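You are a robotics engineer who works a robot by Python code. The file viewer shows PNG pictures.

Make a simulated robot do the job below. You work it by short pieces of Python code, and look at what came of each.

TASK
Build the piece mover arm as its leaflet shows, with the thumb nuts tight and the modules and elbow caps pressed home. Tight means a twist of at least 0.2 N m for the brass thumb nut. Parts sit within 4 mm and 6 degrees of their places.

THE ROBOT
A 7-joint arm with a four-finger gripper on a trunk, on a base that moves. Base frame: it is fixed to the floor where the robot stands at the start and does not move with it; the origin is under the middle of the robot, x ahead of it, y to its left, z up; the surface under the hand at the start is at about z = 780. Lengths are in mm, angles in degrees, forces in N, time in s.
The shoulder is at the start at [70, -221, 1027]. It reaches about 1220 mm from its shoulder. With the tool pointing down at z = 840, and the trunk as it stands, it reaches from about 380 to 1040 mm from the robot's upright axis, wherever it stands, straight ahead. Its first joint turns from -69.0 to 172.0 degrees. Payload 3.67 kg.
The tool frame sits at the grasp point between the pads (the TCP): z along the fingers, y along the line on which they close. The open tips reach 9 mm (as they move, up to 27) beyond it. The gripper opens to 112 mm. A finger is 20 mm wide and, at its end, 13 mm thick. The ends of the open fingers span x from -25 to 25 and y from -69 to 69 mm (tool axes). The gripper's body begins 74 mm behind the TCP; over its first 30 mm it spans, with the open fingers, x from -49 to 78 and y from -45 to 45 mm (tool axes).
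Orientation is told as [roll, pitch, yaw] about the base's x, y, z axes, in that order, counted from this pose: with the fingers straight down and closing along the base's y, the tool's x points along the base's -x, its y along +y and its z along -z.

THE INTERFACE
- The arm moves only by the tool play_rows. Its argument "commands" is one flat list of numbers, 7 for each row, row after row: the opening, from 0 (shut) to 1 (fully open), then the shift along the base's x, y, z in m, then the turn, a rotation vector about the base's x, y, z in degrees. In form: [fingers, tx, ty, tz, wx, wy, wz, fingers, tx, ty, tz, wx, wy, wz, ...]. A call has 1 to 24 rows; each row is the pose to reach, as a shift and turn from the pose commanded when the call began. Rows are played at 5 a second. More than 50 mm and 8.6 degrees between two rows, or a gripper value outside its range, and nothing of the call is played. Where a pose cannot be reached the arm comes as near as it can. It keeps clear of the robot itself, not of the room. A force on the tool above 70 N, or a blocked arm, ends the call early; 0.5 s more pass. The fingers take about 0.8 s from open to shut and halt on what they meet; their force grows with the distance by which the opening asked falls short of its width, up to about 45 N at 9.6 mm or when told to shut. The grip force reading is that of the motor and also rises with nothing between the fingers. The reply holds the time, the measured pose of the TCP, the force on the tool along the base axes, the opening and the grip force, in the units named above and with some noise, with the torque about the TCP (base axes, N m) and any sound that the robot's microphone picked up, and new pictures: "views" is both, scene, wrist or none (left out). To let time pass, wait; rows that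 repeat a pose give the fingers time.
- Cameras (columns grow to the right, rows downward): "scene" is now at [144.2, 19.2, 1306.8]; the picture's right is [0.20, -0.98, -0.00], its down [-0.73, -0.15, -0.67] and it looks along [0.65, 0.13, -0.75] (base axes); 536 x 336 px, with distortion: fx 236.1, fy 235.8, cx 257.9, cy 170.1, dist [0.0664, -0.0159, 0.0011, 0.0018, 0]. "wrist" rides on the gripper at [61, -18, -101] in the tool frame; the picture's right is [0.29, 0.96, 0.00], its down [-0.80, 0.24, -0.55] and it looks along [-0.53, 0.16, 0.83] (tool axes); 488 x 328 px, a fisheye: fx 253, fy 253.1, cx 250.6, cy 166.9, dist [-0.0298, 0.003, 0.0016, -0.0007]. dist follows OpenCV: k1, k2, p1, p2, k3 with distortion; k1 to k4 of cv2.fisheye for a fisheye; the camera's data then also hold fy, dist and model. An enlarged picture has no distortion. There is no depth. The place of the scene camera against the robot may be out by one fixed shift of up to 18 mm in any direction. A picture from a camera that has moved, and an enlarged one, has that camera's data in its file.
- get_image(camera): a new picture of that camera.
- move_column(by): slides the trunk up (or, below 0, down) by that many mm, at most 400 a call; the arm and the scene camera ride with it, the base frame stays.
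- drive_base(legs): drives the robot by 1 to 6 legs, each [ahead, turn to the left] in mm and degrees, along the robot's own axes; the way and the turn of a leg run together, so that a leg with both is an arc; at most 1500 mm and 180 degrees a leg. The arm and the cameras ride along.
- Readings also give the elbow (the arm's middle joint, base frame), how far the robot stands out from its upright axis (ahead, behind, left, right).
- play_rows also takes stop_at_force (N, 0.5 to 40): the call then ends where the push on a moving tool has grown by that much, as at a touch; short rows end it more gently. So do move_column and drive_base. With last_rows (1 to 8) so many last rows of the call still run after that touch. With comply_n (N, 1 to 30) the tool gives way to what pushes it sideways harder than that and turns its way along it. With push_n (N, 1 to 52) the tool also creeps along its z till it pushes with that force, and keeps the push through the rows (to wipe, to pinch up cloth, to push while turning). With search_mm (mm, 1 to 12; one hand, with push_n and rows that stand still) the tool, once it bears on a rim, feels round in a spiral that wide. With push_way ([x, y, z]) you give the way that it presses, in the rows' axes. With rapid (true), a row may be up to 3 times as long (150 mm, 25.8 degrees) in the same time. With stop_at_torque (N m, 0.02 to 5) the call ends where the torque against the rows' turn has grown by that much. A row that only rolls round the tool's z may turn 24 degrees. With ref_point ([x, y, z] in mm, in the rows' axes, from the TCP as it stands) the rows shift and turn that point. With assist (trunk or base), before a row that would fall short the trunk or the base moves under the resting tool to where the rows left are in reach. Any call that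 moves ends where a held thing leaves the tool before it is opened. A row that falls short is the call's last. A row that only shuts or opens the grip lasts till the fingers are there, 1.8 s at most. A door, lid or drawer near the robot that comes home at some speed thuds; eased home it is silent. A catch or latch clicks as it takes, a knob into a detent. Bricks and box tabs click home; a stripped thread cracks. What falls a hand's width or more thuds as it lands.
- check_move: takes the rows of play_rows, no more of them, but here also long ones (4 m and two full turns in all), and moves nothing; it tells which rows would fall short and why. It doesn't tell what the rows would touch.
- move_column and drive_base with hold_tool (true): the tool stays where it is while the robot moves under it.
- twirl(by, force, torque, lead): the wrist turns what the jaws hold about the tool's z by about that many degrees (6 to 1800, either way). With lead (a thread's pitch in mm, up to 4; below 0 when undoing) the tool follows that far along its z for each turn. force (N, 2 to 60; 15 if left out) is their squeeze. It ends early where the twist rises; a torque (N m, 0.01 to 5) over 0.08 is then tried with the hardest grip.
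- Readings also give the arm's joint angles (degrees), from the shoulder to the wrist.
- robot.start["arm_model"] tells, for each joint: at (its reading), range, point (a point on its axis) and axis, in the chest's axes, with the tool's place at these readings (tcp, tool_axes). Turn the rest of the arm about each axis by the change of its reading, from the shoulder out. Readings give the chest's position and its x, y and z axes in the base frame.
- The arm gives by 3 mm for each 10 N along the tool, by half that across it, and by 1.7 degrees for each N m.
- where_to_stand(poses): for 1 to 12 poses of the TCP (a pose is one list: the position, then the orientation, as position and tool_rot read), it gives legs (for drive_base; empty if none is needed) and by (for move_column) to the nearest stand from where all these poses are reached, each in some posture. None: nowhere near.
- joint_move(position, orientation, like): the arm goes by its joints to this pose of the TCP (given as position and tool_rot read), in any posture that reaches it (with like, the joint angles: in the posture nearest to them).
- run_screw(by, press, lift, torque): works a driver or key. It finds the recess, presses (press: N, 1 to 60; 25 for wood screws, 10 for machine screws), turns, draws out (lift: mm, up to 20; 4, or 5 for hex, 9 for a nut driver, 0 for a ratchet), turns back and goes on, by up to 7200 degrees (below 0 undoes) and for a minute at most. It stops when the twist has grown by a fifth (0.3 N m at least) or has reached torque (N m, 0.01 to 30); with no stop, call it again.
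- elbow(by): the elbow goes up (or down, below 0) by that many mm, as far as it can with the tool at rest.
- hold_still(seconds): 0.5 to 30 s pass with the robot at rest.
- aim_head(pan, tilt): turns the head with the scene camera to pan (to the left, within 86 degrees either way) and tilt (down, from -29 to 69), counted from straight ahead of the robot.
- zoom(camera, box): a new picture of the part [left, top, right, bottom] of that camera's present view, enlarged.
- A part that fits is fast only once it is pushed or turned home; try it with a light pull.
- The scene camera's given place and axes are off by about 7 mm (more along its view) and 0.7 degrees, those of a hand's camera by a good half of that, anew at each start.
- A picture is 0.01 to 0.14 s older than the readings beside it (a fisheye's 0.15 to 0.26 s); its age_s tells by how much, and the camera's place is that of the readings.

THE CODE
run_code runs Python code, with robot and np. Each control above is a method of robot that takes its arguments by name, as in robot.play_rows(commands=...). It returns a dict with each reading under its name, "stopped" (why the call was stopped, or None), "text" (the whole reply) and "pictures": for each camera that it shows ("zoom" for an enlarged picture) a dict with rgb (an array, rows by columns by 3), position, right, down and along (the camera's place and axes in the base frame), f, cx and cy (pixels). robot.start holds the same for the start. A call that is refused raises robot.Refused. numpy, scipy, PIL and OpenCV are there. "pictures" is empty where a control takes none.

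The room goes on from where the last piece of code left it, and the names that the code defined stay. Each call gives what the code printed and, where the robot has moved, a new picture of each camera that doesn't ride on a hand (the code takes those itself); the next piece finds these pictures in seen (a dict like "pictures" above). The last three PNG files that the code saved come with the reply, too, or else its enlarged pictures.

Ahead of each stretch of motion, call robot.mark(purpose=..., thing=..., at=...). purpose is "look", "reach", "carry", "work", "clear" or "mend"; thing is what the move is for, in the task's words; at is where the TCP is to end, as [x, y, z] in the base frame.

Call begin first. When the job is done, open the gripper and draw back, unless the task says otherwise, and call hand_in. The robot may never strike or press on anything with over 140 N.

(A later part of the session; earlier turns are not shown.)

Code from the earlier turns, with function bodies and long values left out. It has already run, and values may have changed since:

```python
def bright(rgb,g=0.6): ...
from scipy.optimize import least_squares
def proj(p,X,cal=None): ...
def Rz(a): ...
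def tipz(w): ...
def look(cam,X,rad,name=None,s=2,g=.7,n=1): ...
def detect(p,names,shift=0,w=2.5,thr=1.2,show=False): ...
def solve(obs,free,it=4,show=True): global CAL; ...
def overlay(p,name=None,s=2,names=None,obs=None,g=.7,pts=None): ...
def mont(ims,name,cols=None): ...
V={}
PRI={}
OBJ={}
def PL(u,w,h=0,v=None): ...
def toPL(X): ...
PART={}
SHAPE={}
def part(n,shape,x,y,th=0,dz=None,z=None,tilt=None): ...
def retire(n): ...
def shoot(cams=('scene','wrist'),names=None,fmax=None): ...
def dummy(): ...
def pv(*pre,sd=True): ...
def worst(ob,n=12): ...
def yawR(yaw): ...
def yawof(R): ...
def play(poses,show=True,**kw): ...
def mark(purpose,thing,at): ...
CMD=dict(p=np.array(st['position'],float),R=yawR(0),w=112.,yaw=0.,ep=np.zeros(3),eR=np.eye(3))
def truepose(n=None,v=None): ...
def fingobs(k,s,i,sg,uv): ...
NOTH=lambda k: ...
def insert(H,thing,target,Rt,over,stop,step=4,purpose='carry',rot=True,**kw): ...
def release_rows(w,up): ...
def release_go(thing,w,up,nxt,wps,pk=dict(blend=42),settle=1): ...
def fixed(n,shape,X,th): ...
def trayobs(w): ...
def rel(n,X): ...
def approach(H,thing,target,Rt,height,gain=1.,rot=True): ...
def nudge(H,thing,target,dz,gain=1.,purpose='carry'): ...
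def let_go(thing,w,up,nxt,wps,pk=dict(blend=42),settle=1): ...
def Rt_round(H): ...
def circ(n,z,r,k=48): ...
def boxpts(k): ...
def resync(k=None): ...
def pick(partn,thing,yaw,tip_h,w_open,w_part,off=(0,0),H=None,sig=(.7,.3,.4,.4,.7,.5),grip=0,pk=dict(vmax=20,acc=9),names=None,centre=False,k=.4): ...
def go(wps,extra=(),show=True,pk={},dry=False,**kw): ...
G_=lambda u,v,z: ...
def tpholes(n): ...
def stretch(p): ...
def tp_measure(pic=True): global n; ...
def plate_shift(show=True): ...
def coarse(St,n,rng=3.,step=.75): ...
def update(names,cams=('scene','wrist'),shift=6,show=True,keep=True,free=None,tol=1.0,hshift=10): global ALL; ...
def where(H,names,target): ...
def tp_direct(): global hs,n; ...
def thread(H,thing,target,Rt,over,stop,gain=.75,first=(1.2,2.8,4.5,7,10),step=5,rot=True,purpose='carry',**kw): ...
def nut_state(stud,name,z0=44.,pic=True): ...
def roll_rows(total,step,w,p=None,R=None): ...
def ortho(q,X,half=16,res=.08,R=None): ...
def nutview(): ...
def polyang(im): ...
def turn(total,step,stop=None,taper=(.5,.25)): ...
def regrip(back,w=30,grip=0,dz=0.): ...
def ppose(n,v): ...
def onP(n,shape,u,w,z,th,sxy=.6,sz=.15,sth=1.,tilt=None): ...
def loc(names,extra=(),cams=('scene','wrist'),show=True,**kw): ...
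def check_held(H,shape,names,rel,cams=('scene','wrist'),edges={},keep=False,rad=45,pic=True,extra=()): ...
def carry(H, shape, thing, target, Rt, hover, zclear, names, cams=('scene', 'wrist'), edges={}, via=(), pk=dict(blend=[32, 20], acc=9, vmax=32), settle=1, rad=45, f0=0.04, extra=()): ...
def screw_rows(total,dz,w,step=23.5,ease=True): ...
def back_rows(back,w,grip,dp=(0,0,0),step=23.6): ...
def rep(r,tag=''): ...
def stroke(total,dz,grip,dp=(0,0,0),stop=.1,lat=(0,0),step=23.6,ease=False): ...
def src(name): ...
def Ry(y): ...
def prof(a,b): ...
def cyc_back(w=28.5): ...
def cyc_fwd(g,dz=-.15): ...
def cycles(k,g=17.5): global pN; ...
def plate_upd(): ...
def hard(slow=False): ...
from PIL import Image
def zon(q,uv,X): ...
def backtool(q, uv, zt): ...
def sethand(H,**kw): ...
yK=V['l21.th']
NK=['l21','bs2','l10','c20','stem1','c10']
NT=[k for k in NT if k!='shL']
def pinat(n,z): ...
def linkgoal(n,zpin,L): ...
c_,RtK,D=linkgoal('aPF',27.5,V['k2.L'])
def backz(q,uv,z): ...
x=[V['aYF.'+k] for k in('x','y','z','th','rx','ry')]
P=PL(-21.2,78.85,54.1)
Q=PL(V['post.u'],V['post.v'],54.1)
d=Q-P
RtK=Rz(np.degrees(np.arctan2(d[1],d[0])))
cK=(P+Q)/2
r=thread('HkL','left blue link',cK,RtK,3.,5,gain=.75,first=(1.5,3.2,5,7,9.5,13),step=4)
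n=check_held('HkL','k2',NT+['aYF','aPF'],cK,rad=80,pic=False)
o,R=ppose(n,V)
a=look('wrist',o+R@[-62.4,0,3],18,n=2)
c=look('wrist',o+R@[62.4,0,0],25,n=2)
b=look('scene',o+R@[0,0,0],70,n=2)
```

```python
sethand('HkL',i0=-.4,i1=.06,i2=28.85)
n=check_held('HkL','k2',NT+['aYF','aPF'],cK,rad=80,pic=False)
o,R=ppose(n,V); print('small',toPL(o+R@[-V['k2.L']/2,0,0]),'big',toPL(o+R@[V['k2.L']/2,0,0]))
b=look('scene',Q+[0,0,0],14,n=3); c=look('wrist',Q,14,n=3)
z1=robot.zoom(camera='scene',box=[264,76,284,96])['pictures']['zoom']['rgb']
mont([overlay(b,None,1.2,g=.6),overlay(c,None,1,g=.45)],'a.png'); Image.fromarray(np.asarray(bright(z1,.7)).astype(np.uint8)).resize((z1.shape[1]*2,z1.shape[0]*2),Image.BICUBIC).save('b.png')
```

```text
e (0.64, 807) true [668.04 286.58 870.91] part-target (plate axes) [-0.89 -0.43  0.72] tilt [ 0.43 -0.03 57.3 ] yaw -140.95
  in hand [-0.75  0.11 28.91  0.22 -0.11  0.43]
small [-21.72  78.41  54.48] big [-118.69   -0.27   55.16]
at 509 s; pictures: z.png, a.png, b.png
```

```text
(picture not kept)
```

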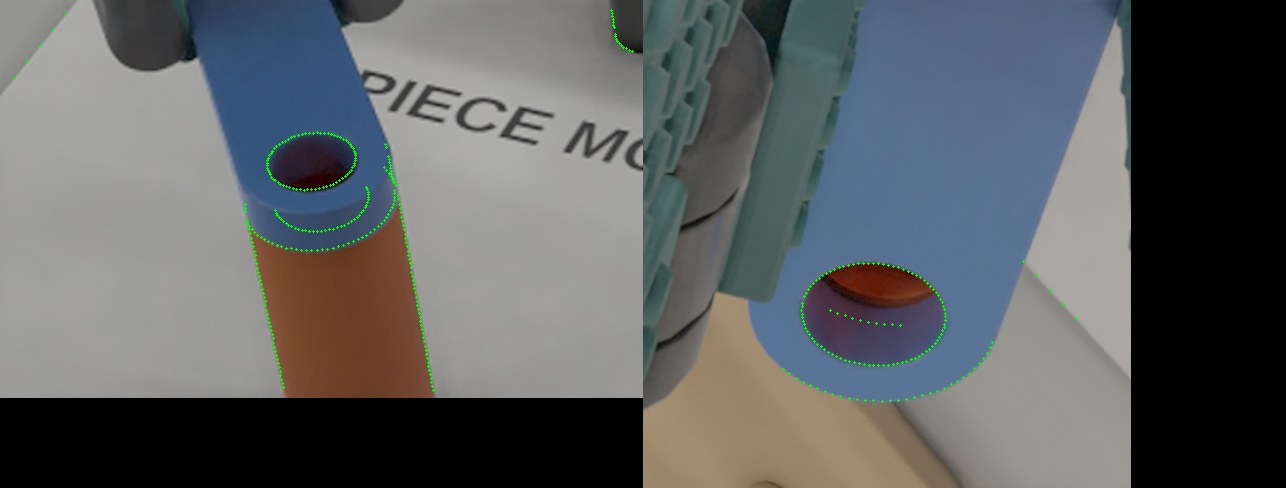

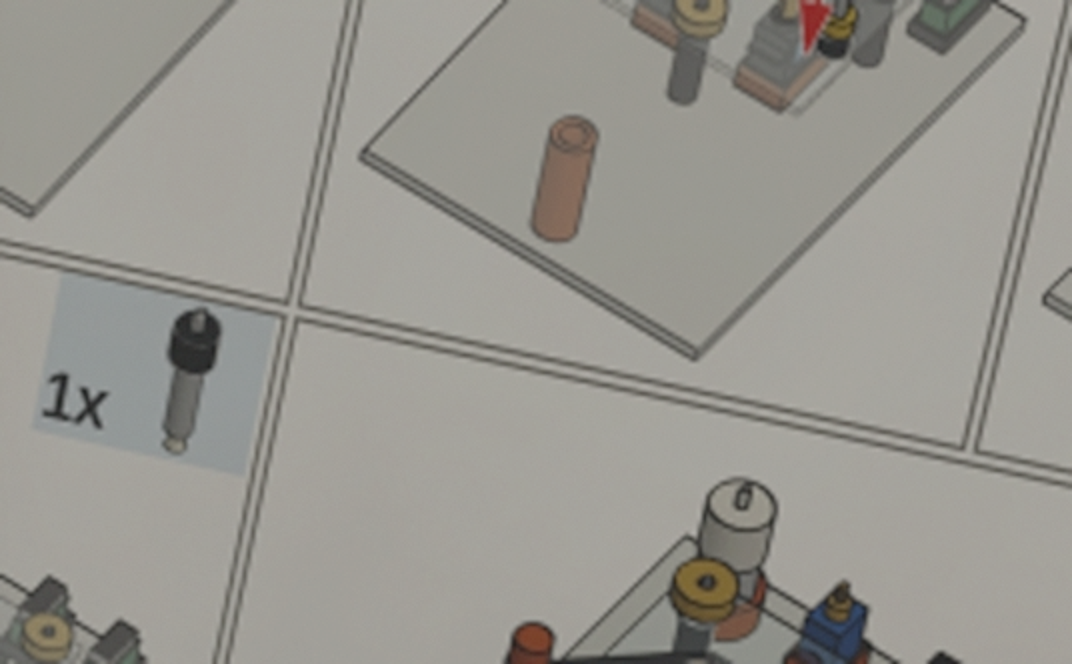

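```python
d=Rz(V['pth'])@np.array([1.35,.5,-.7]); p0=CMD['p'].copy(); mark('carry','left blue link',p0+d)
r=play([(p0+d*t,CMD['R'],CMD['w']) for t in(.6,1)])
n=check_held('HkL','k2',NT+['aYF','aPF'],cK,rad=80,pic=False)
o,R=ppose(n,V); print('small',toPL(o+R@[-V['k2.L']/2,0,0]),'big',toPL(o+R@[V['k2.L']/2,0,0]))
b=look('scene',Q+[0,0,0],14,n=3); c=look('wrist',Q,14,n=3)
mont([overlay(b,None,1.2,g=.6),overlay(c,None,1,g=.45)],'a.png')
```

```text
t 510.0 pos [669.4, 287.6, 869.8] rot [0.0, -0.3, -147.2] F [0.5, 0.4, -0.5] Tq [0.01, 0.03, 0.04] open 21.1 gf 27.4 j7 47.2 chestz 1024.0 | None ["joints allow a turn about the tool's z of: [140.0, -220.0]"]
e (0.61, 685) true [669.14 286.69 870.29] part-target (plate axes) [0.26 0.13 0.12] tilt [ 0.32  0.18 57.3 ] yaw -140.96
  in hand [-0.56 -0.04 28.88 -0.12 -0.29  0.27]
small [-20.56  78.95  53.83] big [-117.56    0.31   54.62]
at 510 s; pictures: scene, z.png, a.png
```

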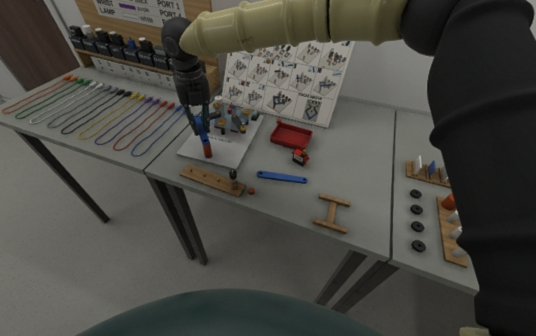

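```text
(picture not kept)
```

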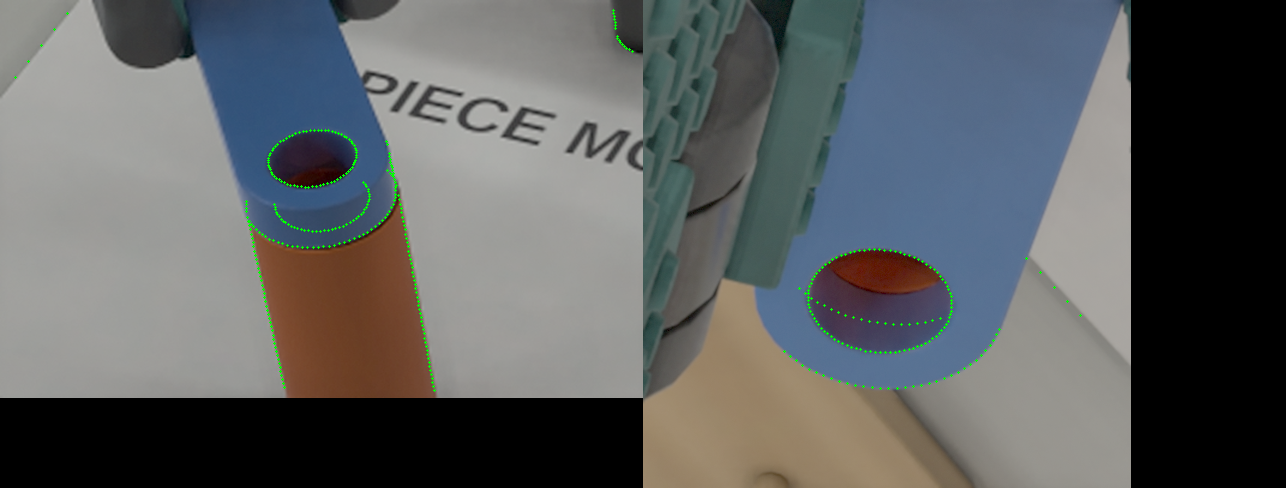

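```python
oK,RK=ppose(n,V); X=toPL(oK); thK=np.degrees(np.arctan2(RK[1,0],RK[0,0]))-V['pth']
p0=CMD['p'].copy(); o,R=ppose('l10',V); tgt=o+[0,0,8+14+26.8]; yK=V['l10.th']-180; y0=CMD['yaw']; print(y0,yK)
r=let_go('left blue link',31,0,'right blue link',[(np.r_[p0[:2],900],y0+1,32),(np.r_[tgt[:2]+[4,12],893],yK-5,33),(tgt,yK,33)],pk=dict(blend=[14,36]))
onP('kLF','k2',X[0],X[1],54.05,thK,.6,.2,1.)
PRI.update({'l10.x':(V['l10.x'],.6),'l10.y':(V['l10.y'],.6),'l10.th':(V['l10.th'],.4)})
NK=['bs2','l10','c20','stem1','c10']; NT=NT+['aYF','aPF','kLF']
S,ob=loc(NK+NT,[]); S,ob=loc(NK+NT,['l10.','aYF.','aPF.','kLF.','px','py','pth']); pv('l10','aYF','aPF','kLF','px','py','pth'); worst(ob,4)
o,R=ppose('kLF',V); print('left big',toPL(o+R@[V['k2.L']/2,0,0]),'right pin',toPL(pinat('aYF',35.5)))
o,R=ppose('l10',V)
b=look('wrist',o+R@[15,0,5],85); a=look('scene',PL(-60,0,50),90,n=2)
mont([overlay(b,None,1.2),overlay(a,None,1.6)],'a.png')
```

```text
-147.54461636690291 -88.82450038639311
t 513.9 pos [582.0, 22.3, 826.2] rot [0.4, 0.2, -88.7] F [1.1, 0.6, 1.0] Tq [-0.02, 0.01, 0.01] open 32.0 gf 0.0 j7 -4.5 chestz 1023.9 | None ["joints allow a turn about the tool's z of: [220.0, -170.0]"]
wrist e (0.26, 123) true [582.16  21.8  825.52] true-cmd [ 0.8   0.14 -1.53]
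wrist e (0.27, 126) true [582.11  21.8  825.5 ] true-cmd [ 0.74  0.13 -1.55]
px=732.23(0.12)  py=238.80(0.10)  pth=-6.94(0.03)  l10.x=581.32(0.36)  l10.y=21.67(0.07)  l10.th=91.20(0.32)  aYF.x=27.92(0.20)  aYF.y=-29.70(0.12)  aYF.th=-135.57(0.09)  aYF.z=42.14(0.16)  aPF.x=28.75(0.20)  aPF.y=30.00(0.13)  aPF.th=134.94(0.30)  aPF.z=42.19(0.16)  aYF.rx=1.66(0.21)  aYF.ry=0.02(0.22)  aPF.rx=-0.59(0.40)  aPF.ry=-0.12(0.37)  kLF.x=-68.90(0.21)  kLF.y=40.45(0.16)  kLF.th=-140.40(0.11)  kLF.z=54.08(0.18)
[('0.94', 'pumpF:h', 'scene', 163, 73), ('0.92', 'valveF:b', 'scene', 163, 17), ('0.85', 'kLF:h2', 'scene', 163, 4), ('0.72', 'sL:b', 'scene', 163, 22)]
left big [-117.01    0.66   54.08] right pin [-21.99 -79.63  76.22]
at 514 s; pictures: scene, a.png
```

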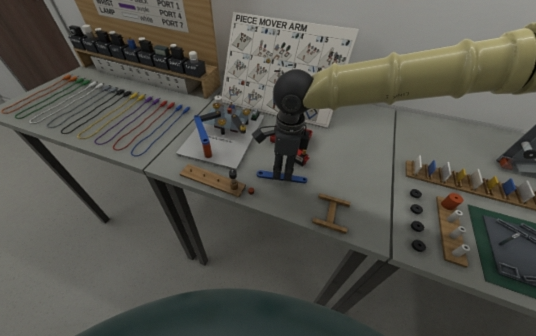

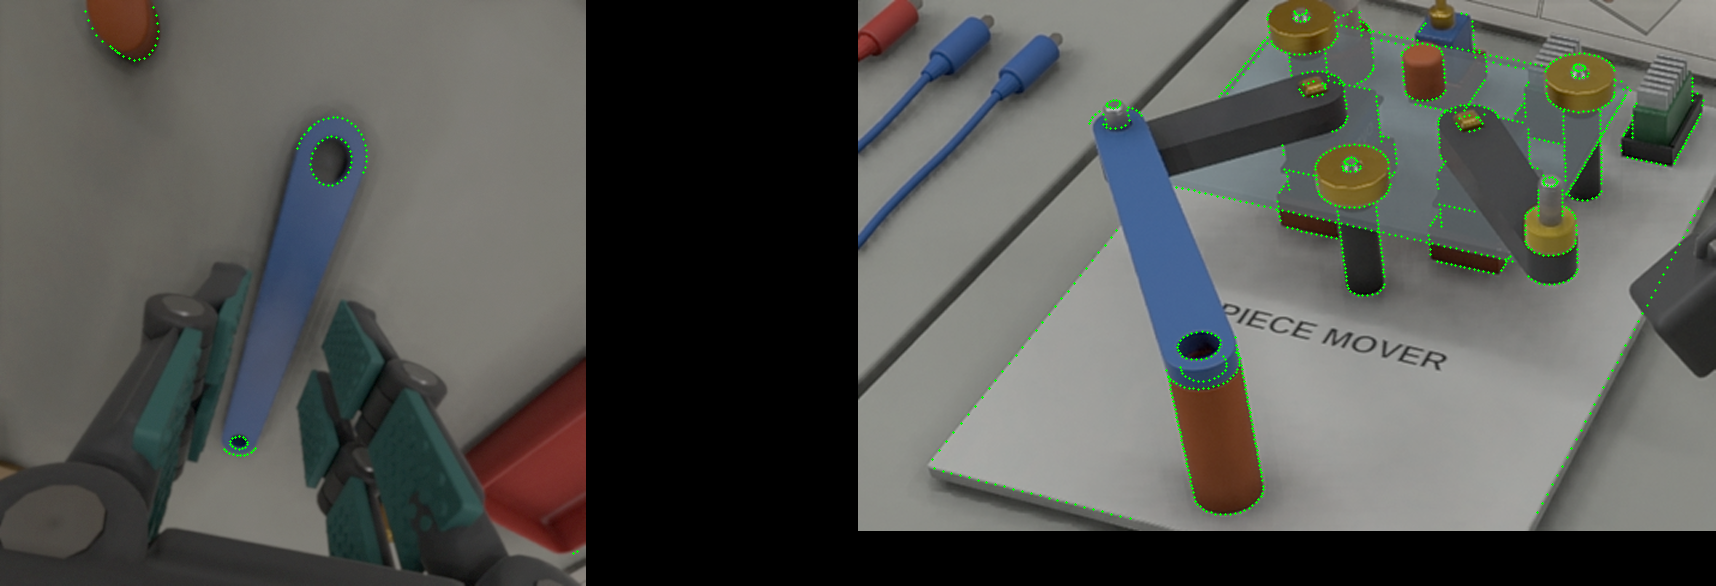

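```python
c_,RtK,D=linkgoal('aYF',35.5,V['k1.L']); print(toPL(c_),D,PART['l10']['shape'])
r=pick('l10','right blue link',yK,3.2,32,19,H='HkR',sig=(.3,.2,.3,.5,.4,.6),names=['l10','bs2','c20','stem1','tray0'],grip=13.5,pk=dict(vmax=12,acc=7),k=.6)
if 15<r['opening']<23:
    n=carry('HkR','k1','right blue link',c_,RtK,5.5,908,NT,rad=80,f0=.06,pk=dict(blend=[32,12],acc=9,vmax=30))
    o,R=ppose(n,V); print('small',toPL(o+R@[-V['k1.L']/2,0,0]),'big',toPL(o+R@[V['k1.L']/2,0,0]),'pin',toPL(pinat('aYF',35.5)))
    a=look('wrist',o+R@[-62.4,0,-3],22,n=2); c=look('wrist',o+R@[62.4,0,-5],22,n=2); b=look('scene',o+R@[0,0,-8],70,n=2)
    mont([overlay(a,None,1,g=.6),overlay(c,None,1,g=.6),overlay(b,None,1.1,g=.6)],'a.png')
```

```text
[-69.86 -39.62  76.22] 124.40183973538586 k1
open 21.3 gf 30.9 F [0.6, 0.3, 0.2] None
in hand [ 1.19 -0.64 28.63] true-cmd [ 0.7  -1.18 -1.05]
t 517.7 pos [588.0, 30.8, 904.4] rot [0.3, 0.2, -84.0] F [0.2, -1.3, 0.2] Tq [0.03, 0.05, 0.0] open 12.6 gf 0.0 j7 -11.3 chestz 1025.4 | stopped in row 10: the held thing left the tool; the commanded pose is now the measured one ["joints allow a turn about the tool's z of: [220.0, -160.0]", 'stopped in row 10: the held thing left the tool; the commanded pose is now the measured one']
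t: 517.7
position: [588.0, 30.8, 904.4]
tool_rot: [0.3, 0.2, -84.0]
contact_force: [0.2, -1.3, 0.2]
wrist_torque: [0.03, 0.05, 0.0]
opening: 12.6
gripper_force: 0.0
joint angles: [114.1, 28.2, 75.7, 117.4, 107.7, 78.3, -11.3]
elbow: [504.6, -433.4, 1212.6]
joints allow a turn about the tool's z of: [220.0, -160.0]
trunk travel left (down, up): [-472.0, 368.0]
robot x, y, heading: [-3.2, 1.4, -0.0]
stands out: [633.0, 280.0, 300.0, 520.0]
chest position: [0.3, -1.3, 1025.4]
chest axes: [[1.0, -0.0001, -0.0001], [0.0001, 1.0, 0.0015], [0.0001, -0.0015, 1.0]]
head pan, tilt: [11.6, 48.3]
stopped in row 10: the held thing left the tool; the commanded pose is now the measured one
Traceback (most recent call last):
  File "code162", line 5, in <module>
    o,R=ppose(n,V); print('small',toPL(o+R@[-V['k1.L']/2,0,0]),'big',toPL(o+R@[V['k1.L']/2,0,0]),'pin',toPL(pinat('aYF',35.5)))
        ~~~~~^^^^^
  File "code111", line 5, in ppose
    h=PART[n].get('held')
      ~~~~^^^
KeyError: None
at 518 s; pictures: scene, z.png
```

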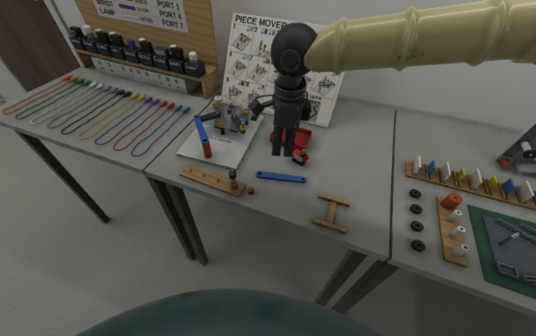

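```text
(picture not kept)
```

```python
for k in list(PART):
    if PART[k].get('held'): retire(k)
CMD['yaw']=yawof(CMD['R']); old=[V['l10.'+k] for k in('x','y','th')]
part('l11','k1',*old); PRI.update({'l11.x':(old[0],5),'l11.y':(old[1],5),'l11.th':(old[2],5)})
NK=['bs2','c20','stem1','c10']
S,ob=loc(NK+NT,[]); o,R=ppose('l11',V)
a=look('scene',o,80,n=2); b=look('wrist',o,80)
mont([overlay(a,None,1.6),overlay(b,None,1.2)],'a.png'); print(old)
```

```text
wrist e (0.4, 248) true [587.23  31.98 901.28] true-cmd [ 0.76  1.79 -2.76]
[np.float64(581.3205160646156), np.float64(21.66913237639729), np.float64(91.1953448578462)]
at 518 s; pictures: a.png
```

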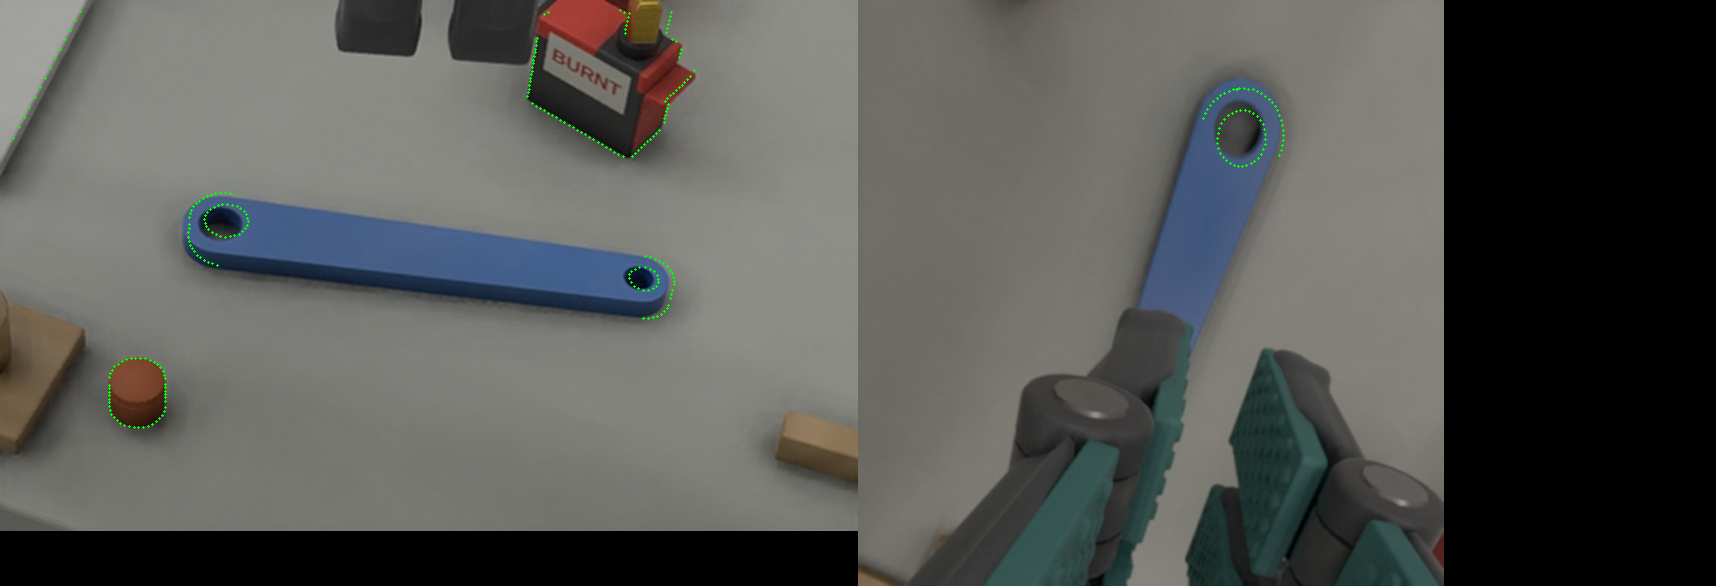

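```python
S=shoot(('scene','wrist'),['l11'])
for sh,w in((14,4),(0,3),(0,2)): ob=sum([detect(q,ks,sh,w) for q,ks in S],[]); solve(ob,['l11.x','l11.y','l11.th'],4,show=False)
pv('l11'); o,R=ppose('l11',V); yK=V['l11.th']-180; tgt=o+[0,0,8+9+26.8]
PRI.update({'l11.x':(V['l11.x'],.6),'l11.y':(V['l11.y'],.6),'l11.th':(V['l11.th'],.4)})
mark('mend','right blue link',tgt)
r=go([(np.r_[tgt[:2],860],yK,32),(tgt,yK,32)],extra=[None],pk=dict(vmax=24,acc=9))
S,ob=loc(NK+['l11']+NT,[]); S,ob=loc(NK+['l11']+NT,['l11.']); pv('l11'); o,R=ppose('l11',V); G,Rg=truepose(); print('link in tool',Rg.T@(o-G),yawof(Rg)-yK)
a=look('scene',o+[0,0,10],50,n=2); b=look('wrist',o+R@[15,0,5],85)
mont([overlay(a,None,1.6),overlay(b,None,1.2)],'a.png')
```

```text
l11.x=576.61(2.99)  l11.y=23.02(0.12)  l11.th=88.41(2.75)
t 519.4 pos [577.5, 26.6, 821.4] rot [0.2, 0.1, -91.3] F [-0.1, -0.4, 0.2] Tq [0.04, 0.0, 0.04] open 31.8 gf 0.0 j7 -1.2 chestz 1024.0 | None ["joints allow a turn about the tool's z of: [220.0, -170.0]"]
wrist e (0.29, 130) true [578.47  25.11 819.81] true-cmd [ 1.86  2.09 -2.24]
wrist e (0.3, 126) true [578.48  25.29 819.93] true-cmd [ 1.87  2.28 -2.12]
l11.x=576.61(0.36)  l11.y=23.22(0.06)  l11.th=88.41(0.32)
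link in tool [-2.11 -1.89 41.67] 0.27944681142228944
at 519 s; pictures: scene, a.png
```

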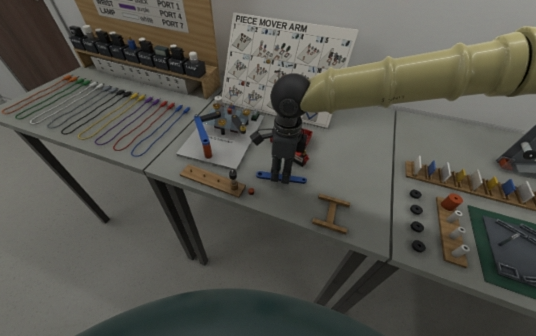

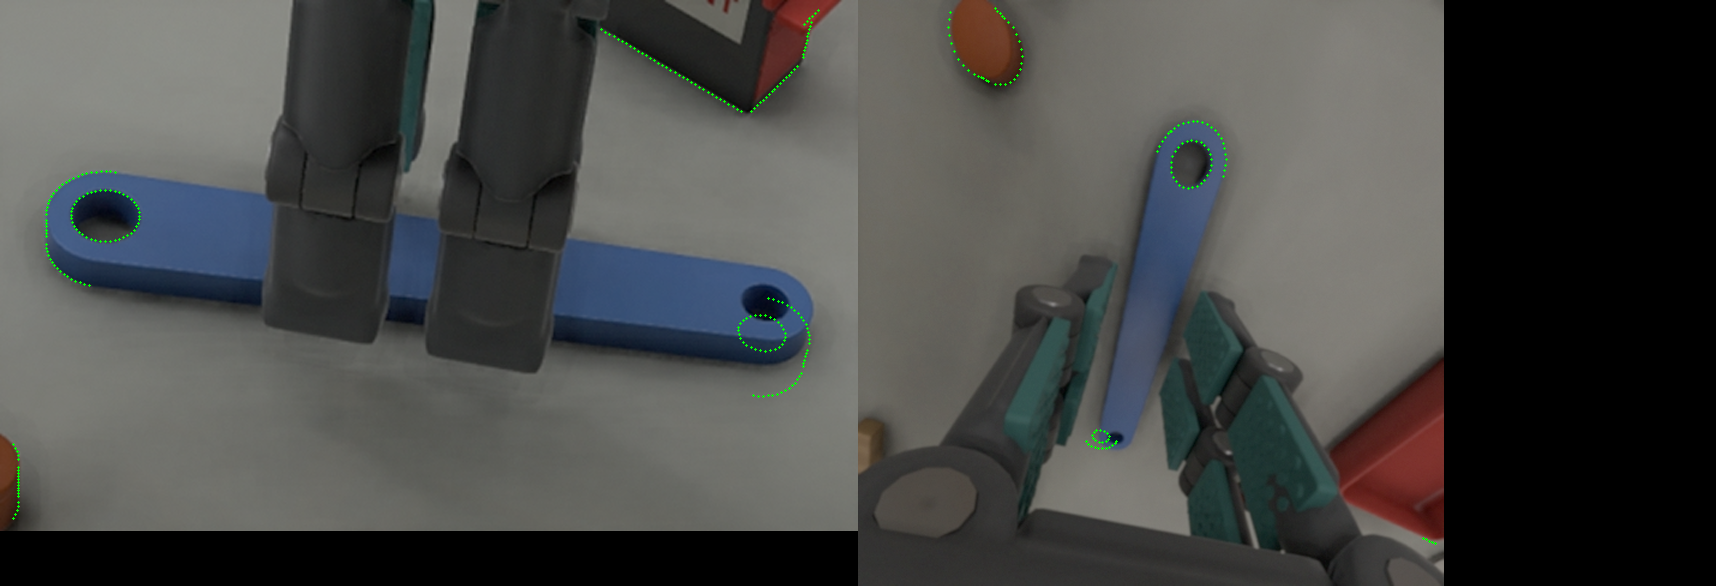

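```python
zt_=V['zt']+7.73; B=backz(a,(np.array([105,216.])+.5)/1.6-.5,zt_); Sm=backz(a,(np.array([765,302.])+.5)/1.6-.5,zt_); d=B-Sm
V.update({'l11.x':(B+Sm)[0]/2,'l11.y':(B+Sm)[1]/2,'l11.th':np.degrees(np.arctan2(d[1],d[0]))}); print(np.hypot(*d)); pv('l11')
PRI.update({'l11.x':(V['l11.x'],.8),'l11.y':(V['l11.y'],.8),'l11.th':(V['l11.th'],.6)})
S,ob=loc(NK+['l11']+NT,['l11.']); pv('l11'); o,R=ppose('l11',V); G,Rg=truepose(); yK=V['l11.th']-180; print('link in tool',Rg.T@(o-G),yawof(Rg)-yK)
a=look('scene',o+[0,0,10],50,n=2); b=look('wrist',o+R@[15,0,5],85)
mont([overlay(a,None,1.6),overlay(b,None,1.2)],'a.png')
```

```text
124.9459540797639
l11.x=580.30(0.36)  l11.y=23.10(0.06)  l11.th=91.97(0.32)
wrist e (0.31, 125) true [578.33  25.29 819.84] true-cmd [ 1.72  2.28 -2.21]
l11.x=580.33(0.51)  l11.y=23.22(0.06)  l11.th=91.95(0.47)
link in tool [-2.01  1.98 41.59] -3.263346795789843
at 519 s; pictures: a.png
```

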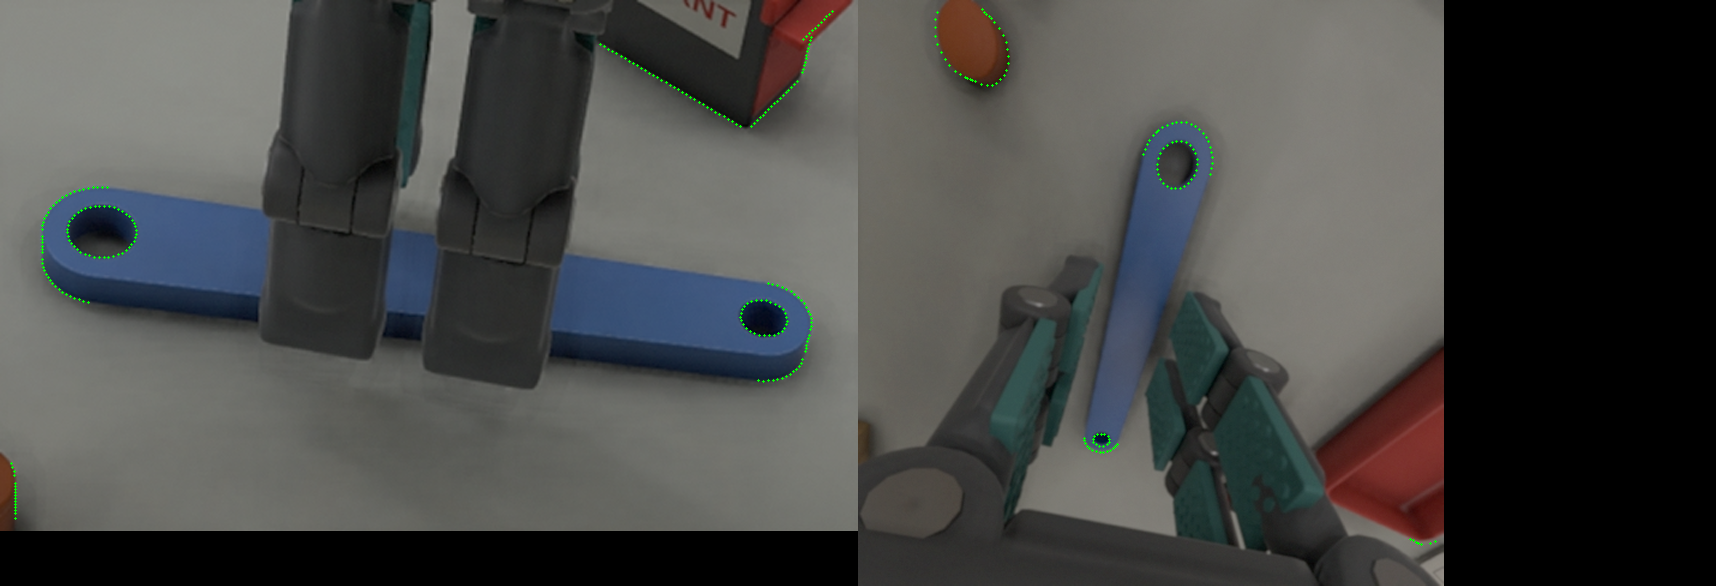

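```python
_mark=mark
def mark(p,t,a): return _mark('mend' if MEND[0] and p=='reach' else p,t,a)
MEND=[True]
r=pick('l11','right blue link',yK,2.0,31,21,H='HkR',sig=(.3,.2,.3,.5,.4,.6),names=['l11','bs2','c20','stem1'],grip=16,pk=dict(vmax=9,acc=6),k=.6)
MEND[0]=False
if 18<r['opening']<23:
    n=carry('HkR','k1','right blue link',c_,RtK,5.5,908,NT,rad=80,f0=.06,pk=dict(blend=[32,12],acc=7,vmax=28))
    if n:
        o,R=ppose(n,V); print('small',toPL(o+R@[-V['k1.L']/2,0,0]),'big',toPL(o+R@[V['k1.L']/2,0,0]),'pin',toPL(pinat('aYF',35.5)))
        a=look('wrist',o+R@[-62.4,0,-3],22,n=2); c=look('wrist',o+R@[62.4,0,-5],22,n=2); b=look('scene',o+R@[0,0,-8],70,n=2)
        mont([overlay(a,None,1,g=.6),overlay(c,None,1,g=.6),overlay(b,None,1.1,g=.6)],'a.png')
```

```text
open 21.0 gf 20.8 F [-0.5, 0.4, 0.6] None
in hand [-0.05 -0.04 27.17] true-cmd [ 0.04  0.04 -1.4 ]
t 525.6 pos [657.1, 208.7, 895.8] rot [-0.2, -0.4, -46.8] F [0.5, -0.3, 0.1] Tq [0.02, 0.02, 0.06] open 21.0 gf 20.8 j7 -49.7 chestz 1022.6 | None ["joints allow a turn about the tool's z of: [250.0, -120.0]"]
e (0.51, 470) true [657.58 207.55 896.78] part-target (plate axes) [-0.73 -0.82  4.61] tilt [-0.3   0.49 57.3 ] yaw 139.73
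  in hand [ 0.11 -0.45 28.76  0.13 -0.21  0.28]
  true-cmd (plate axes) [-0.43 -0.46  0.7 ]
small [-22.98 -80.77  81.43] big [-118.19   -0.11   80.23] pin [-21.99 -79.63  76.22]
at 526 s; pictures: scene, a.png
```

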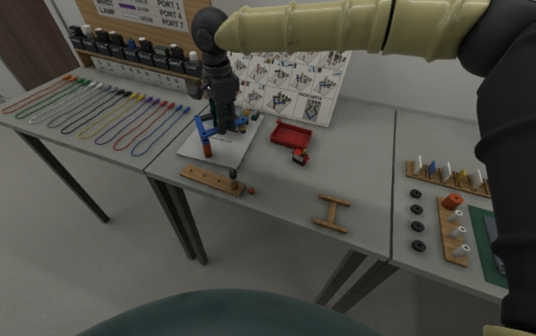

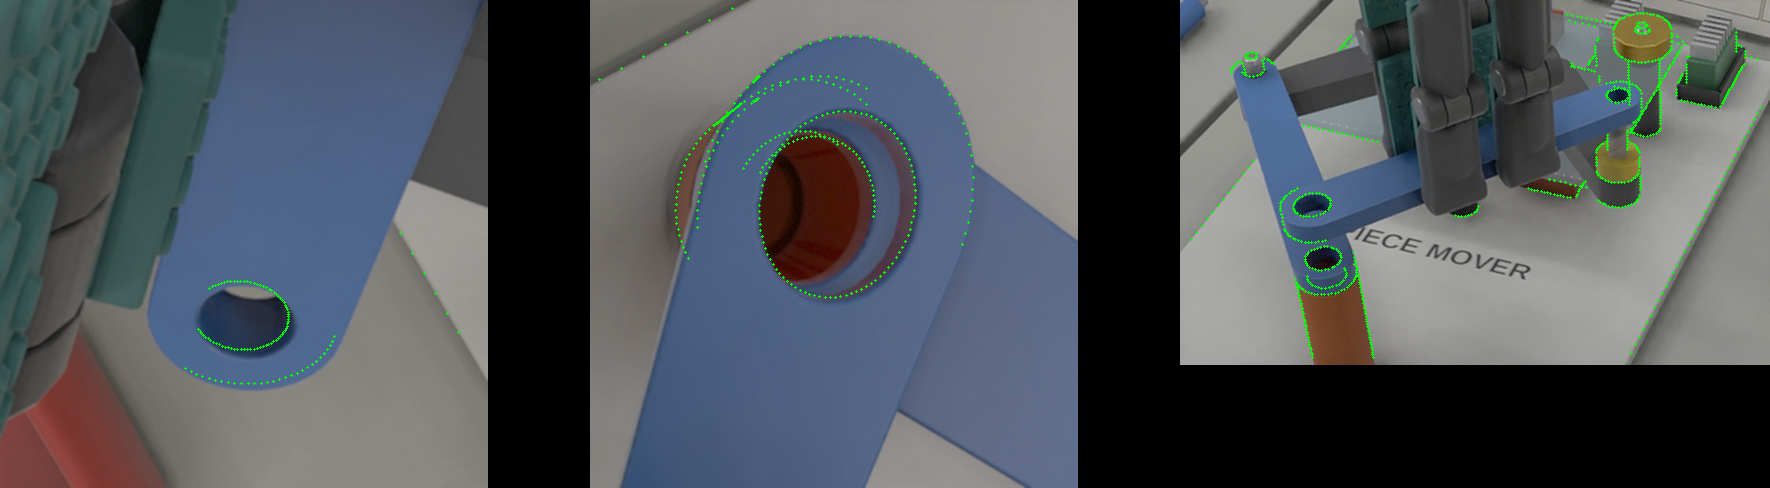

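```python
sethand('HkR',i2=28.)
n=check_held('HkR','k1',NT,c_,rad=80,pic=False)
P=pinat('aYF',35.5); P[2]=V['zp']+61.7; Q=PL(V['post.u']+.15,V['post.v']+.15,61.7); d=Q-P; RtK=Rz(np.degrees(np.arctan2(d[1],d[0]))); cK=(P+Q)/2
r=thread('HkR','right blue link',cK,RtK,3.,5,gain=.9,first=(1.5,3.2,5,7,9.5,13),step=4)
n=check_held('HkR','k1',NT,cK,rad=80,pic=False)
o,R=ppose(n,V); print('small',toPL(o+R@[-V['k1.L']/2,0,0]),'big',toPL(o+R@[V['k1.L']/2,0,0]))
a=look('wrist',o+R@[-62.4,0,3],22,n=2); c=look('wrist',o+R@[62.4,0,0],22,n=2); b=look('scene',o+R@[0,0,0],70,n=2)
mont([overlay(a,None,1,g=.6),overlay(c,None,1,g=.6),overlay(b,None,1.1,g=.6)],'a.png')
```

```text
e (0.65, 551) true [657.74 207.47 896.38] part-target (plate axes) [-0.63 -0.98  4.66] tilt [-0.37  0.57 57.3 ] yaw 139.64
  in hand [ 0.09 -0.6  28.31  0.22 -0.34  0.39]
t 527.9 pos [659.8, 209.1, 878.7] rot [-0.1, 0.7, -46.4] F [-0.3, 0.4, 1.4] Tq [0.04, 0.03, -0.06] open 21.0 gf 20.7 j7 -50.4 chestz 1022.6 | stopped in row 8: the force on the tool changed by as much as was asked; the commanded pose now lies on the row's line, as far along as the tool got ["joints allow a turn about the tool's z of: [250.0, -120.0]", "stopped in row 8: the force on the tool changed by as much as was asked; the commanded pose now lies on the row's line, as far along as the tool got"]
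e (0.44, 516) true [659.31 207.78 877.27] part-target (plate axes) [0.61 0.22 0.4 ] tilt [ 1.35  0.3  57.28] yaw 140.52
  in hand [ 0.03 -0.13 27.99  1.1   0.09 -0.15]
small [-20.87 -79.11  61.17] big [-117.18    0.22   63.03]
at 528 s; pictures: scene, z.png, a.png
```

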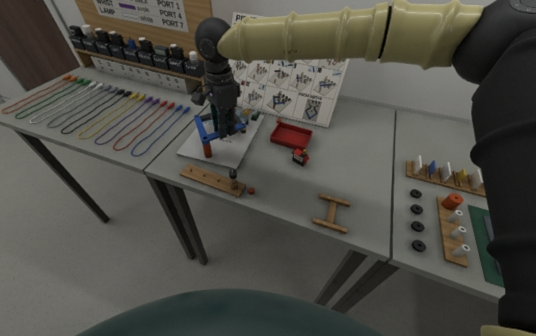

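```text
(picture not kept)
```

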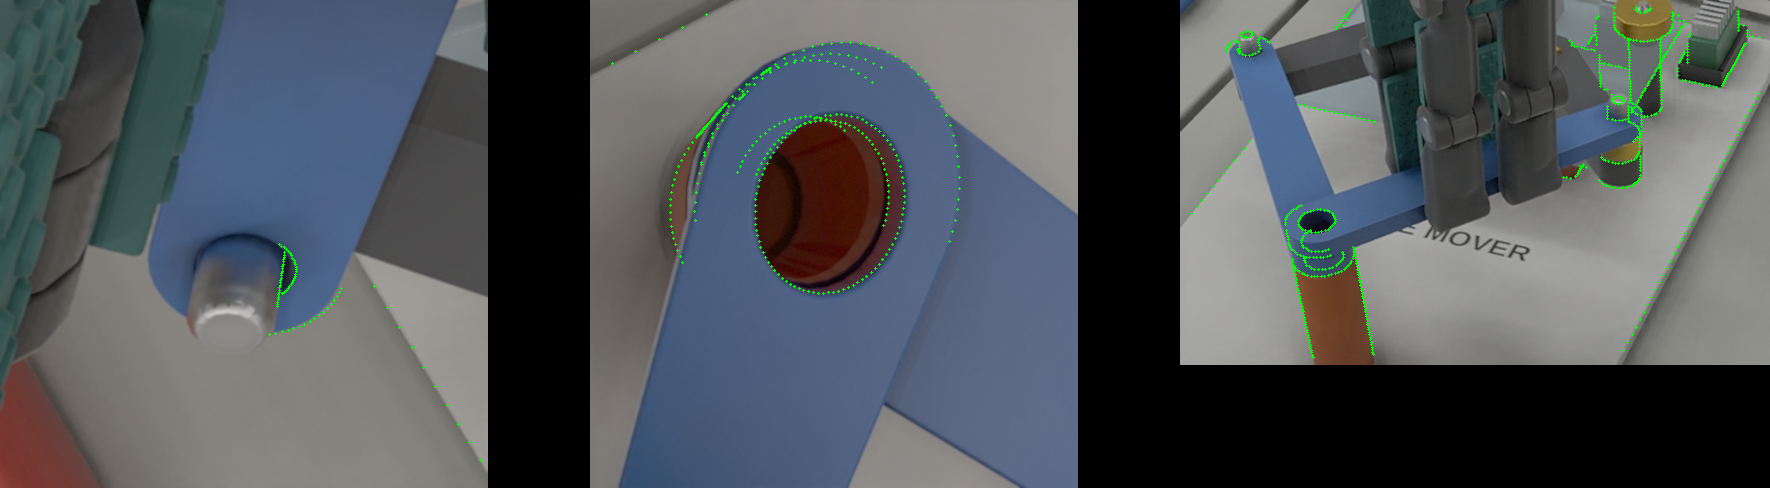

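```python
oK,RK=ppose(n,V); XK=toPL(oK); thK=np.degrees(np.arctan2(RK[1,0],RK[0,0]))-V['pth']
o1=ppose('c10',V)[0]; o2=ppose('c20',V)[0]
a=look('scene',o1+[0,0,8],45,n=3); b=look('scene',o2+[0,20,20],50,n=3)
mont([overlay(a,None,1.6,g=.6),overlay(b,None,1.6,g=.6)],'a.png'); print(SHAPE[PART['tray0']['shape']]); pv('tray','rack','zt'); print([k for k in OBJ if OBJ[k]['live'] and ':' not in k]); print(PART['stem1'])
```

```text
[('b', 'box', (0, 0, 0), ('tray.L', 'tray.W', 'tray.H'), 'top')]
zt=778.25(0.28)  rack=8.05(0.07)  tray0.x=756.29(0.25)  tray0.y=15.06(0.25)  tray0.th=-13.85(0.08)  tray.L=89.21(0.16)  tray.W=119.12(0.23)  tray.H=24.41(0.15)
['plate', 'ssL', 'ssR', 'vs', 'ds1', 'ds2', 'ps', 'post', 'posth', 'stF', 'stL', 'stR', 'stFt', 'stLt', 'stRt']
{'shape': 'stem', 'dz': 'rack'}
at 528 s; pictures: a.png
```

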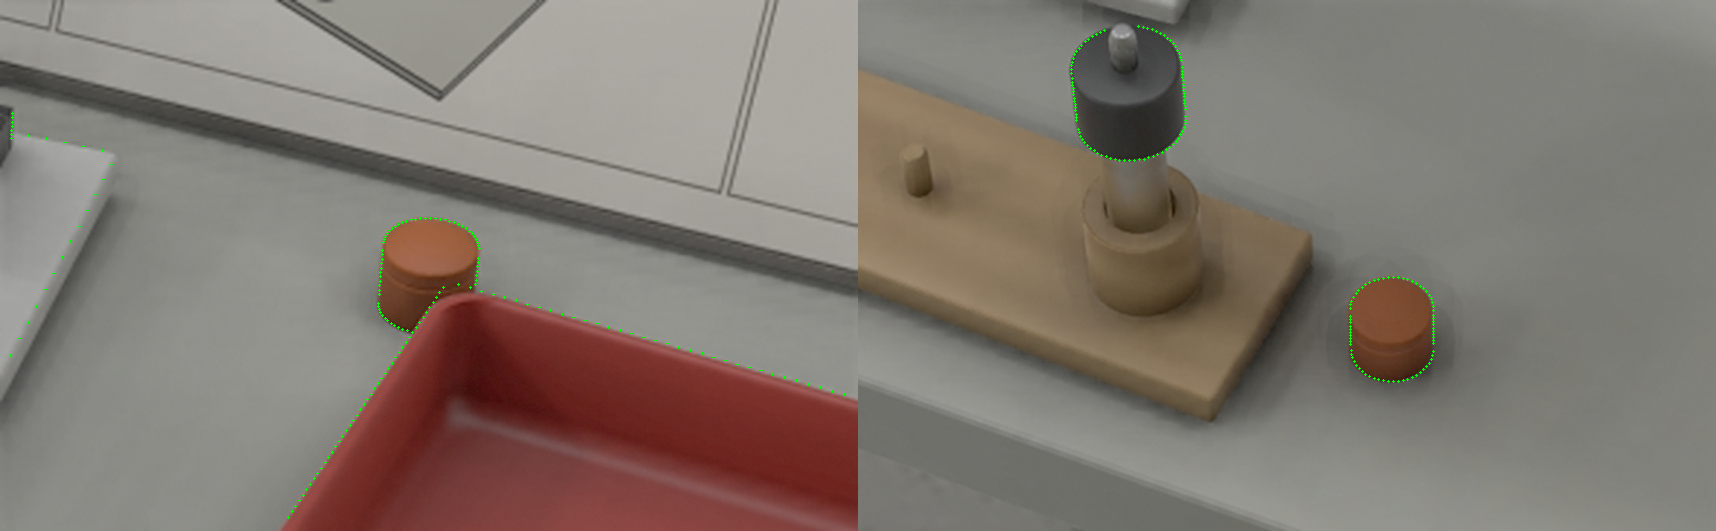

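```python
px_=lambda q,u,v,z,off=0:backz(q,(np.array([u-off,v],float)+.5)/1.6-.5,z)
zt=V['zt']; r1=px_(b,1311,237,zt+8,858); r2=px_(b,1212,402,zt+8,858); r3=px_(b,862,72,zt+8,858); print('rack',r1,r2,r3,np.hypot(*(r1-r2)))
l1=px_(a,5,86,zt); l2=px_(a,850,293,zt); l3=px_(a,5,63,zt+2.5); l4=px_(a,850,270,zt+2.5); print('leaflet',l1,l2,l3,l4)
def seg(p,q,n=200): return p+(q-p)*np.linspace(0,1,n)[:,None]
ot,Rt_=ppose('tray0',V); L_,W_=V['tray.L']/2,V['tray.W']/2; rc=5
tr=np.vstack([seg(np.array([-L_,W_]),np.array([L_-rc,W_])),[(L_-rc+rc*np.sin(t),W_-rc+rc*np.cos(t)) for t in np.linspace(0,np.pi/2,20)],seg(np.array([L_,W_-rc]),np.array([L_,-W_]))])@Rt_[:2,:2].T+ot[:2]
def clear(c,yaw,P,y0,y1,off=0):
    Rr=yawR(yaw)[:2,:2]; T=(P-c)@Rr+[off,0]; dx=np.maximum(np.abs(T[:,0])-25,0); dy=np.maximum(np.maximum(np.abs(T[:,1])-y1,y0-np.abs(T[:,1])),0); return np.hypot(dx,dy).min()
for y in range(-12,25,4): print('c10',y,['%.1f %.1f'%(clear(o1[:2],y,tr,5,24,of),clear(o1[:2],y,seg(l3,l4),5,24,of)) for of in(0,1.5)])
st=ppose('stem1',V)[0][:2]; circ_=lambda c,r:c+r*np.c_[np.cos(np.linspace(0,6.3,90)),np.sin(np.linspace(0,6.3,90))]
for y in range(-130,40,10): print('c20',y,'rack %.1f'%clear(o2[:2],y,np.vstack([seg(r1,r2),seg(r1,r3)]),5,24),'stem %.1f'%clear(o2[:2],y,circ_(st,10),5,36))
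dummy()
```

```text
rack [529.86 116.4 ] [488.18 125.51] [552.7  214.24] 42.667173945775524
leaflet [886.75 147.53] [858.16  -1.74] [889.92 148.19] [861.05  -1.15]
c10 -12 ['0.0 8.2', '1.2 6.7']
c10 -8 ['0.7 7.4', '2.2 5.9']
c10 -4 ['1.5 5.9', '3.0 4.4']
c10 0 ['2.2 4.5', '3.7 3.1']
c10 4 ['2.8 3.3', '4.3 1.9']
c10 8 ['3.2 2.2', '4.7 0.8']
c10 12 ['3.9 1.3', '5.3 0.1']
c10 16 ['4.6 0.6', '5.9 0.0']
c10 20 ['3.6 0.0', '5.0 0.0']
c10 24 ['3.0 0.0', '4.5 0.0']
c20 -130 rack 0.0 stem 3.8
c20 -120 rack 0.0 stem 8.3
c20 -110 rack 0.0 stem 11.5
c20 -100 rack 0.0 stem 13.2
c20 -90 rack 0.0 stem 13.7
c20 -80 rack 0.0 stem 12.3
c20 -70 rack 0.0 stem 9.7
c20 -60 rack 0.0 stem 5.7
c20 -50 rack 0.0 stem 0.5
c20 -40 rack 0.0 stem 0.0
c20 -30 rack 0.0 stem 0.0
c20 -20 rack 0.0 stem 0.5
c20 -10 rack 0.0 stem 2.2
c20 0 rack 0.0 stem 2.5
c20 10 rack 0.0 stem 1.3
c20 20 rack 0.0 stem 0.0
c20 30 rack 0.0 stem 0.0
at 528 s; pictures: z.png
```

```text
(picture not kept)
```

```python
pe=seg(PL(0,-V['plate.W']/2)[:2],PL(150,-V['plate.W']/2)[:2]) if 'plate.W' in V else seg(PL(0,-95)[:2],PL(150,-95)[:2])
for of in(15,-15):
    for y in range(-130,-60,10) if of<0 else range(50,120,10): print('c10 off',of,y,'tray %.1f leaf %.1f plate %.1f'%(clear(o1[:2],y,tr,5,24,of),clear(o1[:2],y,seg(l3,l4),5,24,of),clear(o1[:2],y,pe,5,24,of)))
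for y in range(-130,-50,10): print('c20',y,'rack %.1f'%clear(o2[:2],y,np.vstack([seg(r1,r2),seg(r1,r3)]),5,24,15),'stem %.1f'%clear(o2[:2],y,circ_(st,10),5,36,15))
print([tipz(w) for w in(10,14,16,22)]); dummy()
```

```text
c10 off 15 50 tray 12.4 leaf 0.0 plate 15.6
c10 off 15 60 tray 8.7 leaf 0.0 plate 16.0
c10 off 15 70 tray 4.8 leaf 3.7 plate 17.8
c10 off 15 80 tray 2.5 leaf 9.5 plate 21.0
c10 off 15 90 tray 3.2 leaf 8.2 plate 19.6
c10 off 15 100 tray 4.3 leaf 7.7 plate 17.0
c10 off 15 110 tray 4.3 leaf 7.9 plate 15.7
c10 off -15 -130 tray 12.4 leaf 0.0 plate 15.6
c10 off -15 -120 tray 8.7 leaf 0.0 plate 16.0
c10 off -15 -110 tray 4.8 leaf 3.7 plate 17.8
c10 off -15 -100 tray 2.5 leaf 9.5 plate 21.0
c10 off -15 -90 tray 3.2 leaf 8.2 plate 19.6
c10 off -15 -80 tray 4.3 leaf 7.7 plate 17.0
c10 off -15 -70 tray 4.3 leaf 7.9 plate 15.7
c20 -130 rack 2.7 stem 18.8
c20 -120 rack 5.9 stem 23.3
c20 -110 rack 9.6 stem 26.5
c20 -100 rack 12.2 stem 28.2
c20 -90 rack 9.5 stem 28.6
c20 -80 rack 6.3 stem 27.3
c20 -70 rack 2.6 stem 24.7
c20 -60 rack 0.0 stem 20.7
[np.float64(25.788424685297127), np.float64(26.13921236087251), np.float64(26.286236794258418), np.float64(26.615599969351788)]
at 528 s; pictures: z.png
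```

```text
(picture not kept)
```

```python
p0=CMD['p'].copy(); o=ppose('c20',V)[0]; yC=-102.; CO=15.; tgt=o-yawR(yC)@[CO,0,0]+[0,0,12+13+26.6]; y0=CMD['yaw']; print(y0,tgt)
r=let_go('right blue link',31,0,'first orange elbow cap',[(np.r_[p0[:2],903],y0-2,30),(np.r_[tgt[:2]+[3,1],895],yC+7,26),(tgt,yC,26)],pk=dict(blend=[12,28]))
onP('kRF','k1',XK[0],XK[1],61.5,thK,.6,.3,1.,tilt=(0,0))
NK=['bs2','c20','stem1','c10']; NT=NT+['kRF']; PRI.update({'c20.x':(V['c20.x'],.4),'c20.y':(V['c20.y'],.4)})
S,ob=loc(NK+NT,[]); S,ob=loc(NK+NT,['c20.','aYF.','aPF.','kLF.','kRF.','px','py','pth']); pv('c20','aYF','aPF','kLF','kRF','px','py','pth'); worst(ob,4)
def linkends():
    for k,L in(('kLF','k2.L'),('kRF','k1.L')): o,R=ppose(k,V); print(k,'small',toPL(o+R@[-V[L]/2,0,0]),'big',toPL(o+R@[V[L]/2,0,0]))
    print('pins',toPL(pinat('aPF',27.3)),toPL(pinat('aYF',35.5)))
linkends(); o=ppose('c20',V)[0]
b=look('wrist',o+[0,15,10],55); a=look('scene',PL(-60,0,55),90,n=2)
mont([overlay(b,None,1.2),overlay(a,None,1.6)],'a.png')
```

```text
-46.82689658064703 [509.84  82.18 829.85]
t 531.7 pos [509.1, 81.8, 829.8] rot [0.1, -0.1, -101.7] F [0.0, 0.4, -0.4] Tq [-0.03, -0.04, 0.02] open 25.3 gf 0.1 j7 19.3 chestz 1024.8 | None ["joints allow a turn about the tool's z of: [200.0, -190.0]"]
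wrist e (0.35, 316) true [509.85  81.21 828.73] true-cmd [ 0.01 -0.97 -1.13]
wrist e (0.3, 314) true [509.82  81.22 828.78] true-cmd [-0.03 -0.96 -1.07]
px=732.48(0.12)  py=238.81(0.10)  pth=-6.95(0.03)  c20.x=512.87(0.04)  c20.y=96.85(0.07)  aYF.x=28.14(0.21)  aYF.y=-29.61(0.14)  aYF.th=-135.64(0.98)  aYF.z=42.60(0.17)  aPF.x=28.72(0.20)  aPF.y=30.01(0.13)  aPF.th=134.99(0.31)  aPF.z=42.13(0.16)  aYF.rx=-1.39(0.83)  aYF.ry=4.60(0.83)  aPF.rx=-0.62(0.41)  aPF.ry=0.00(0.38)  kLF.x=-68.98(0.21)  kLF.y=39.98(0.17)  kLF.th=-140.55(0.11)  kLF.z=53.95(0.18)  kRF.x=-69.21(0.47)  kRF.y=-39.33(0.41)  kRF.th=140.59(0.72)  kRF.z=61.53(0.29)  kRF.rx=0.61(0.59)  kRF.ry=1.04(0.64)
[('1.19', 'kLF:h2', 'scene', 171, 7), ('1.02', 'aYF:s', 'scene', 171, 10), ('0.99', 'pumpF:h', 'scene', 171, 73), ('0.97', 'valveF:b', 'scene', 171, 11)]
kLF small [-20.77  79.65  53.95] big [-117.2     0.31   53.95]
kRF small [-21.02 -78.93  60.23] big [-117.41    0.28   62.83]
pins [-20.7   79.73  68.9 ] [-18.77 -77.56  83.18]
at 532 s; pictures: scene, a.png
```

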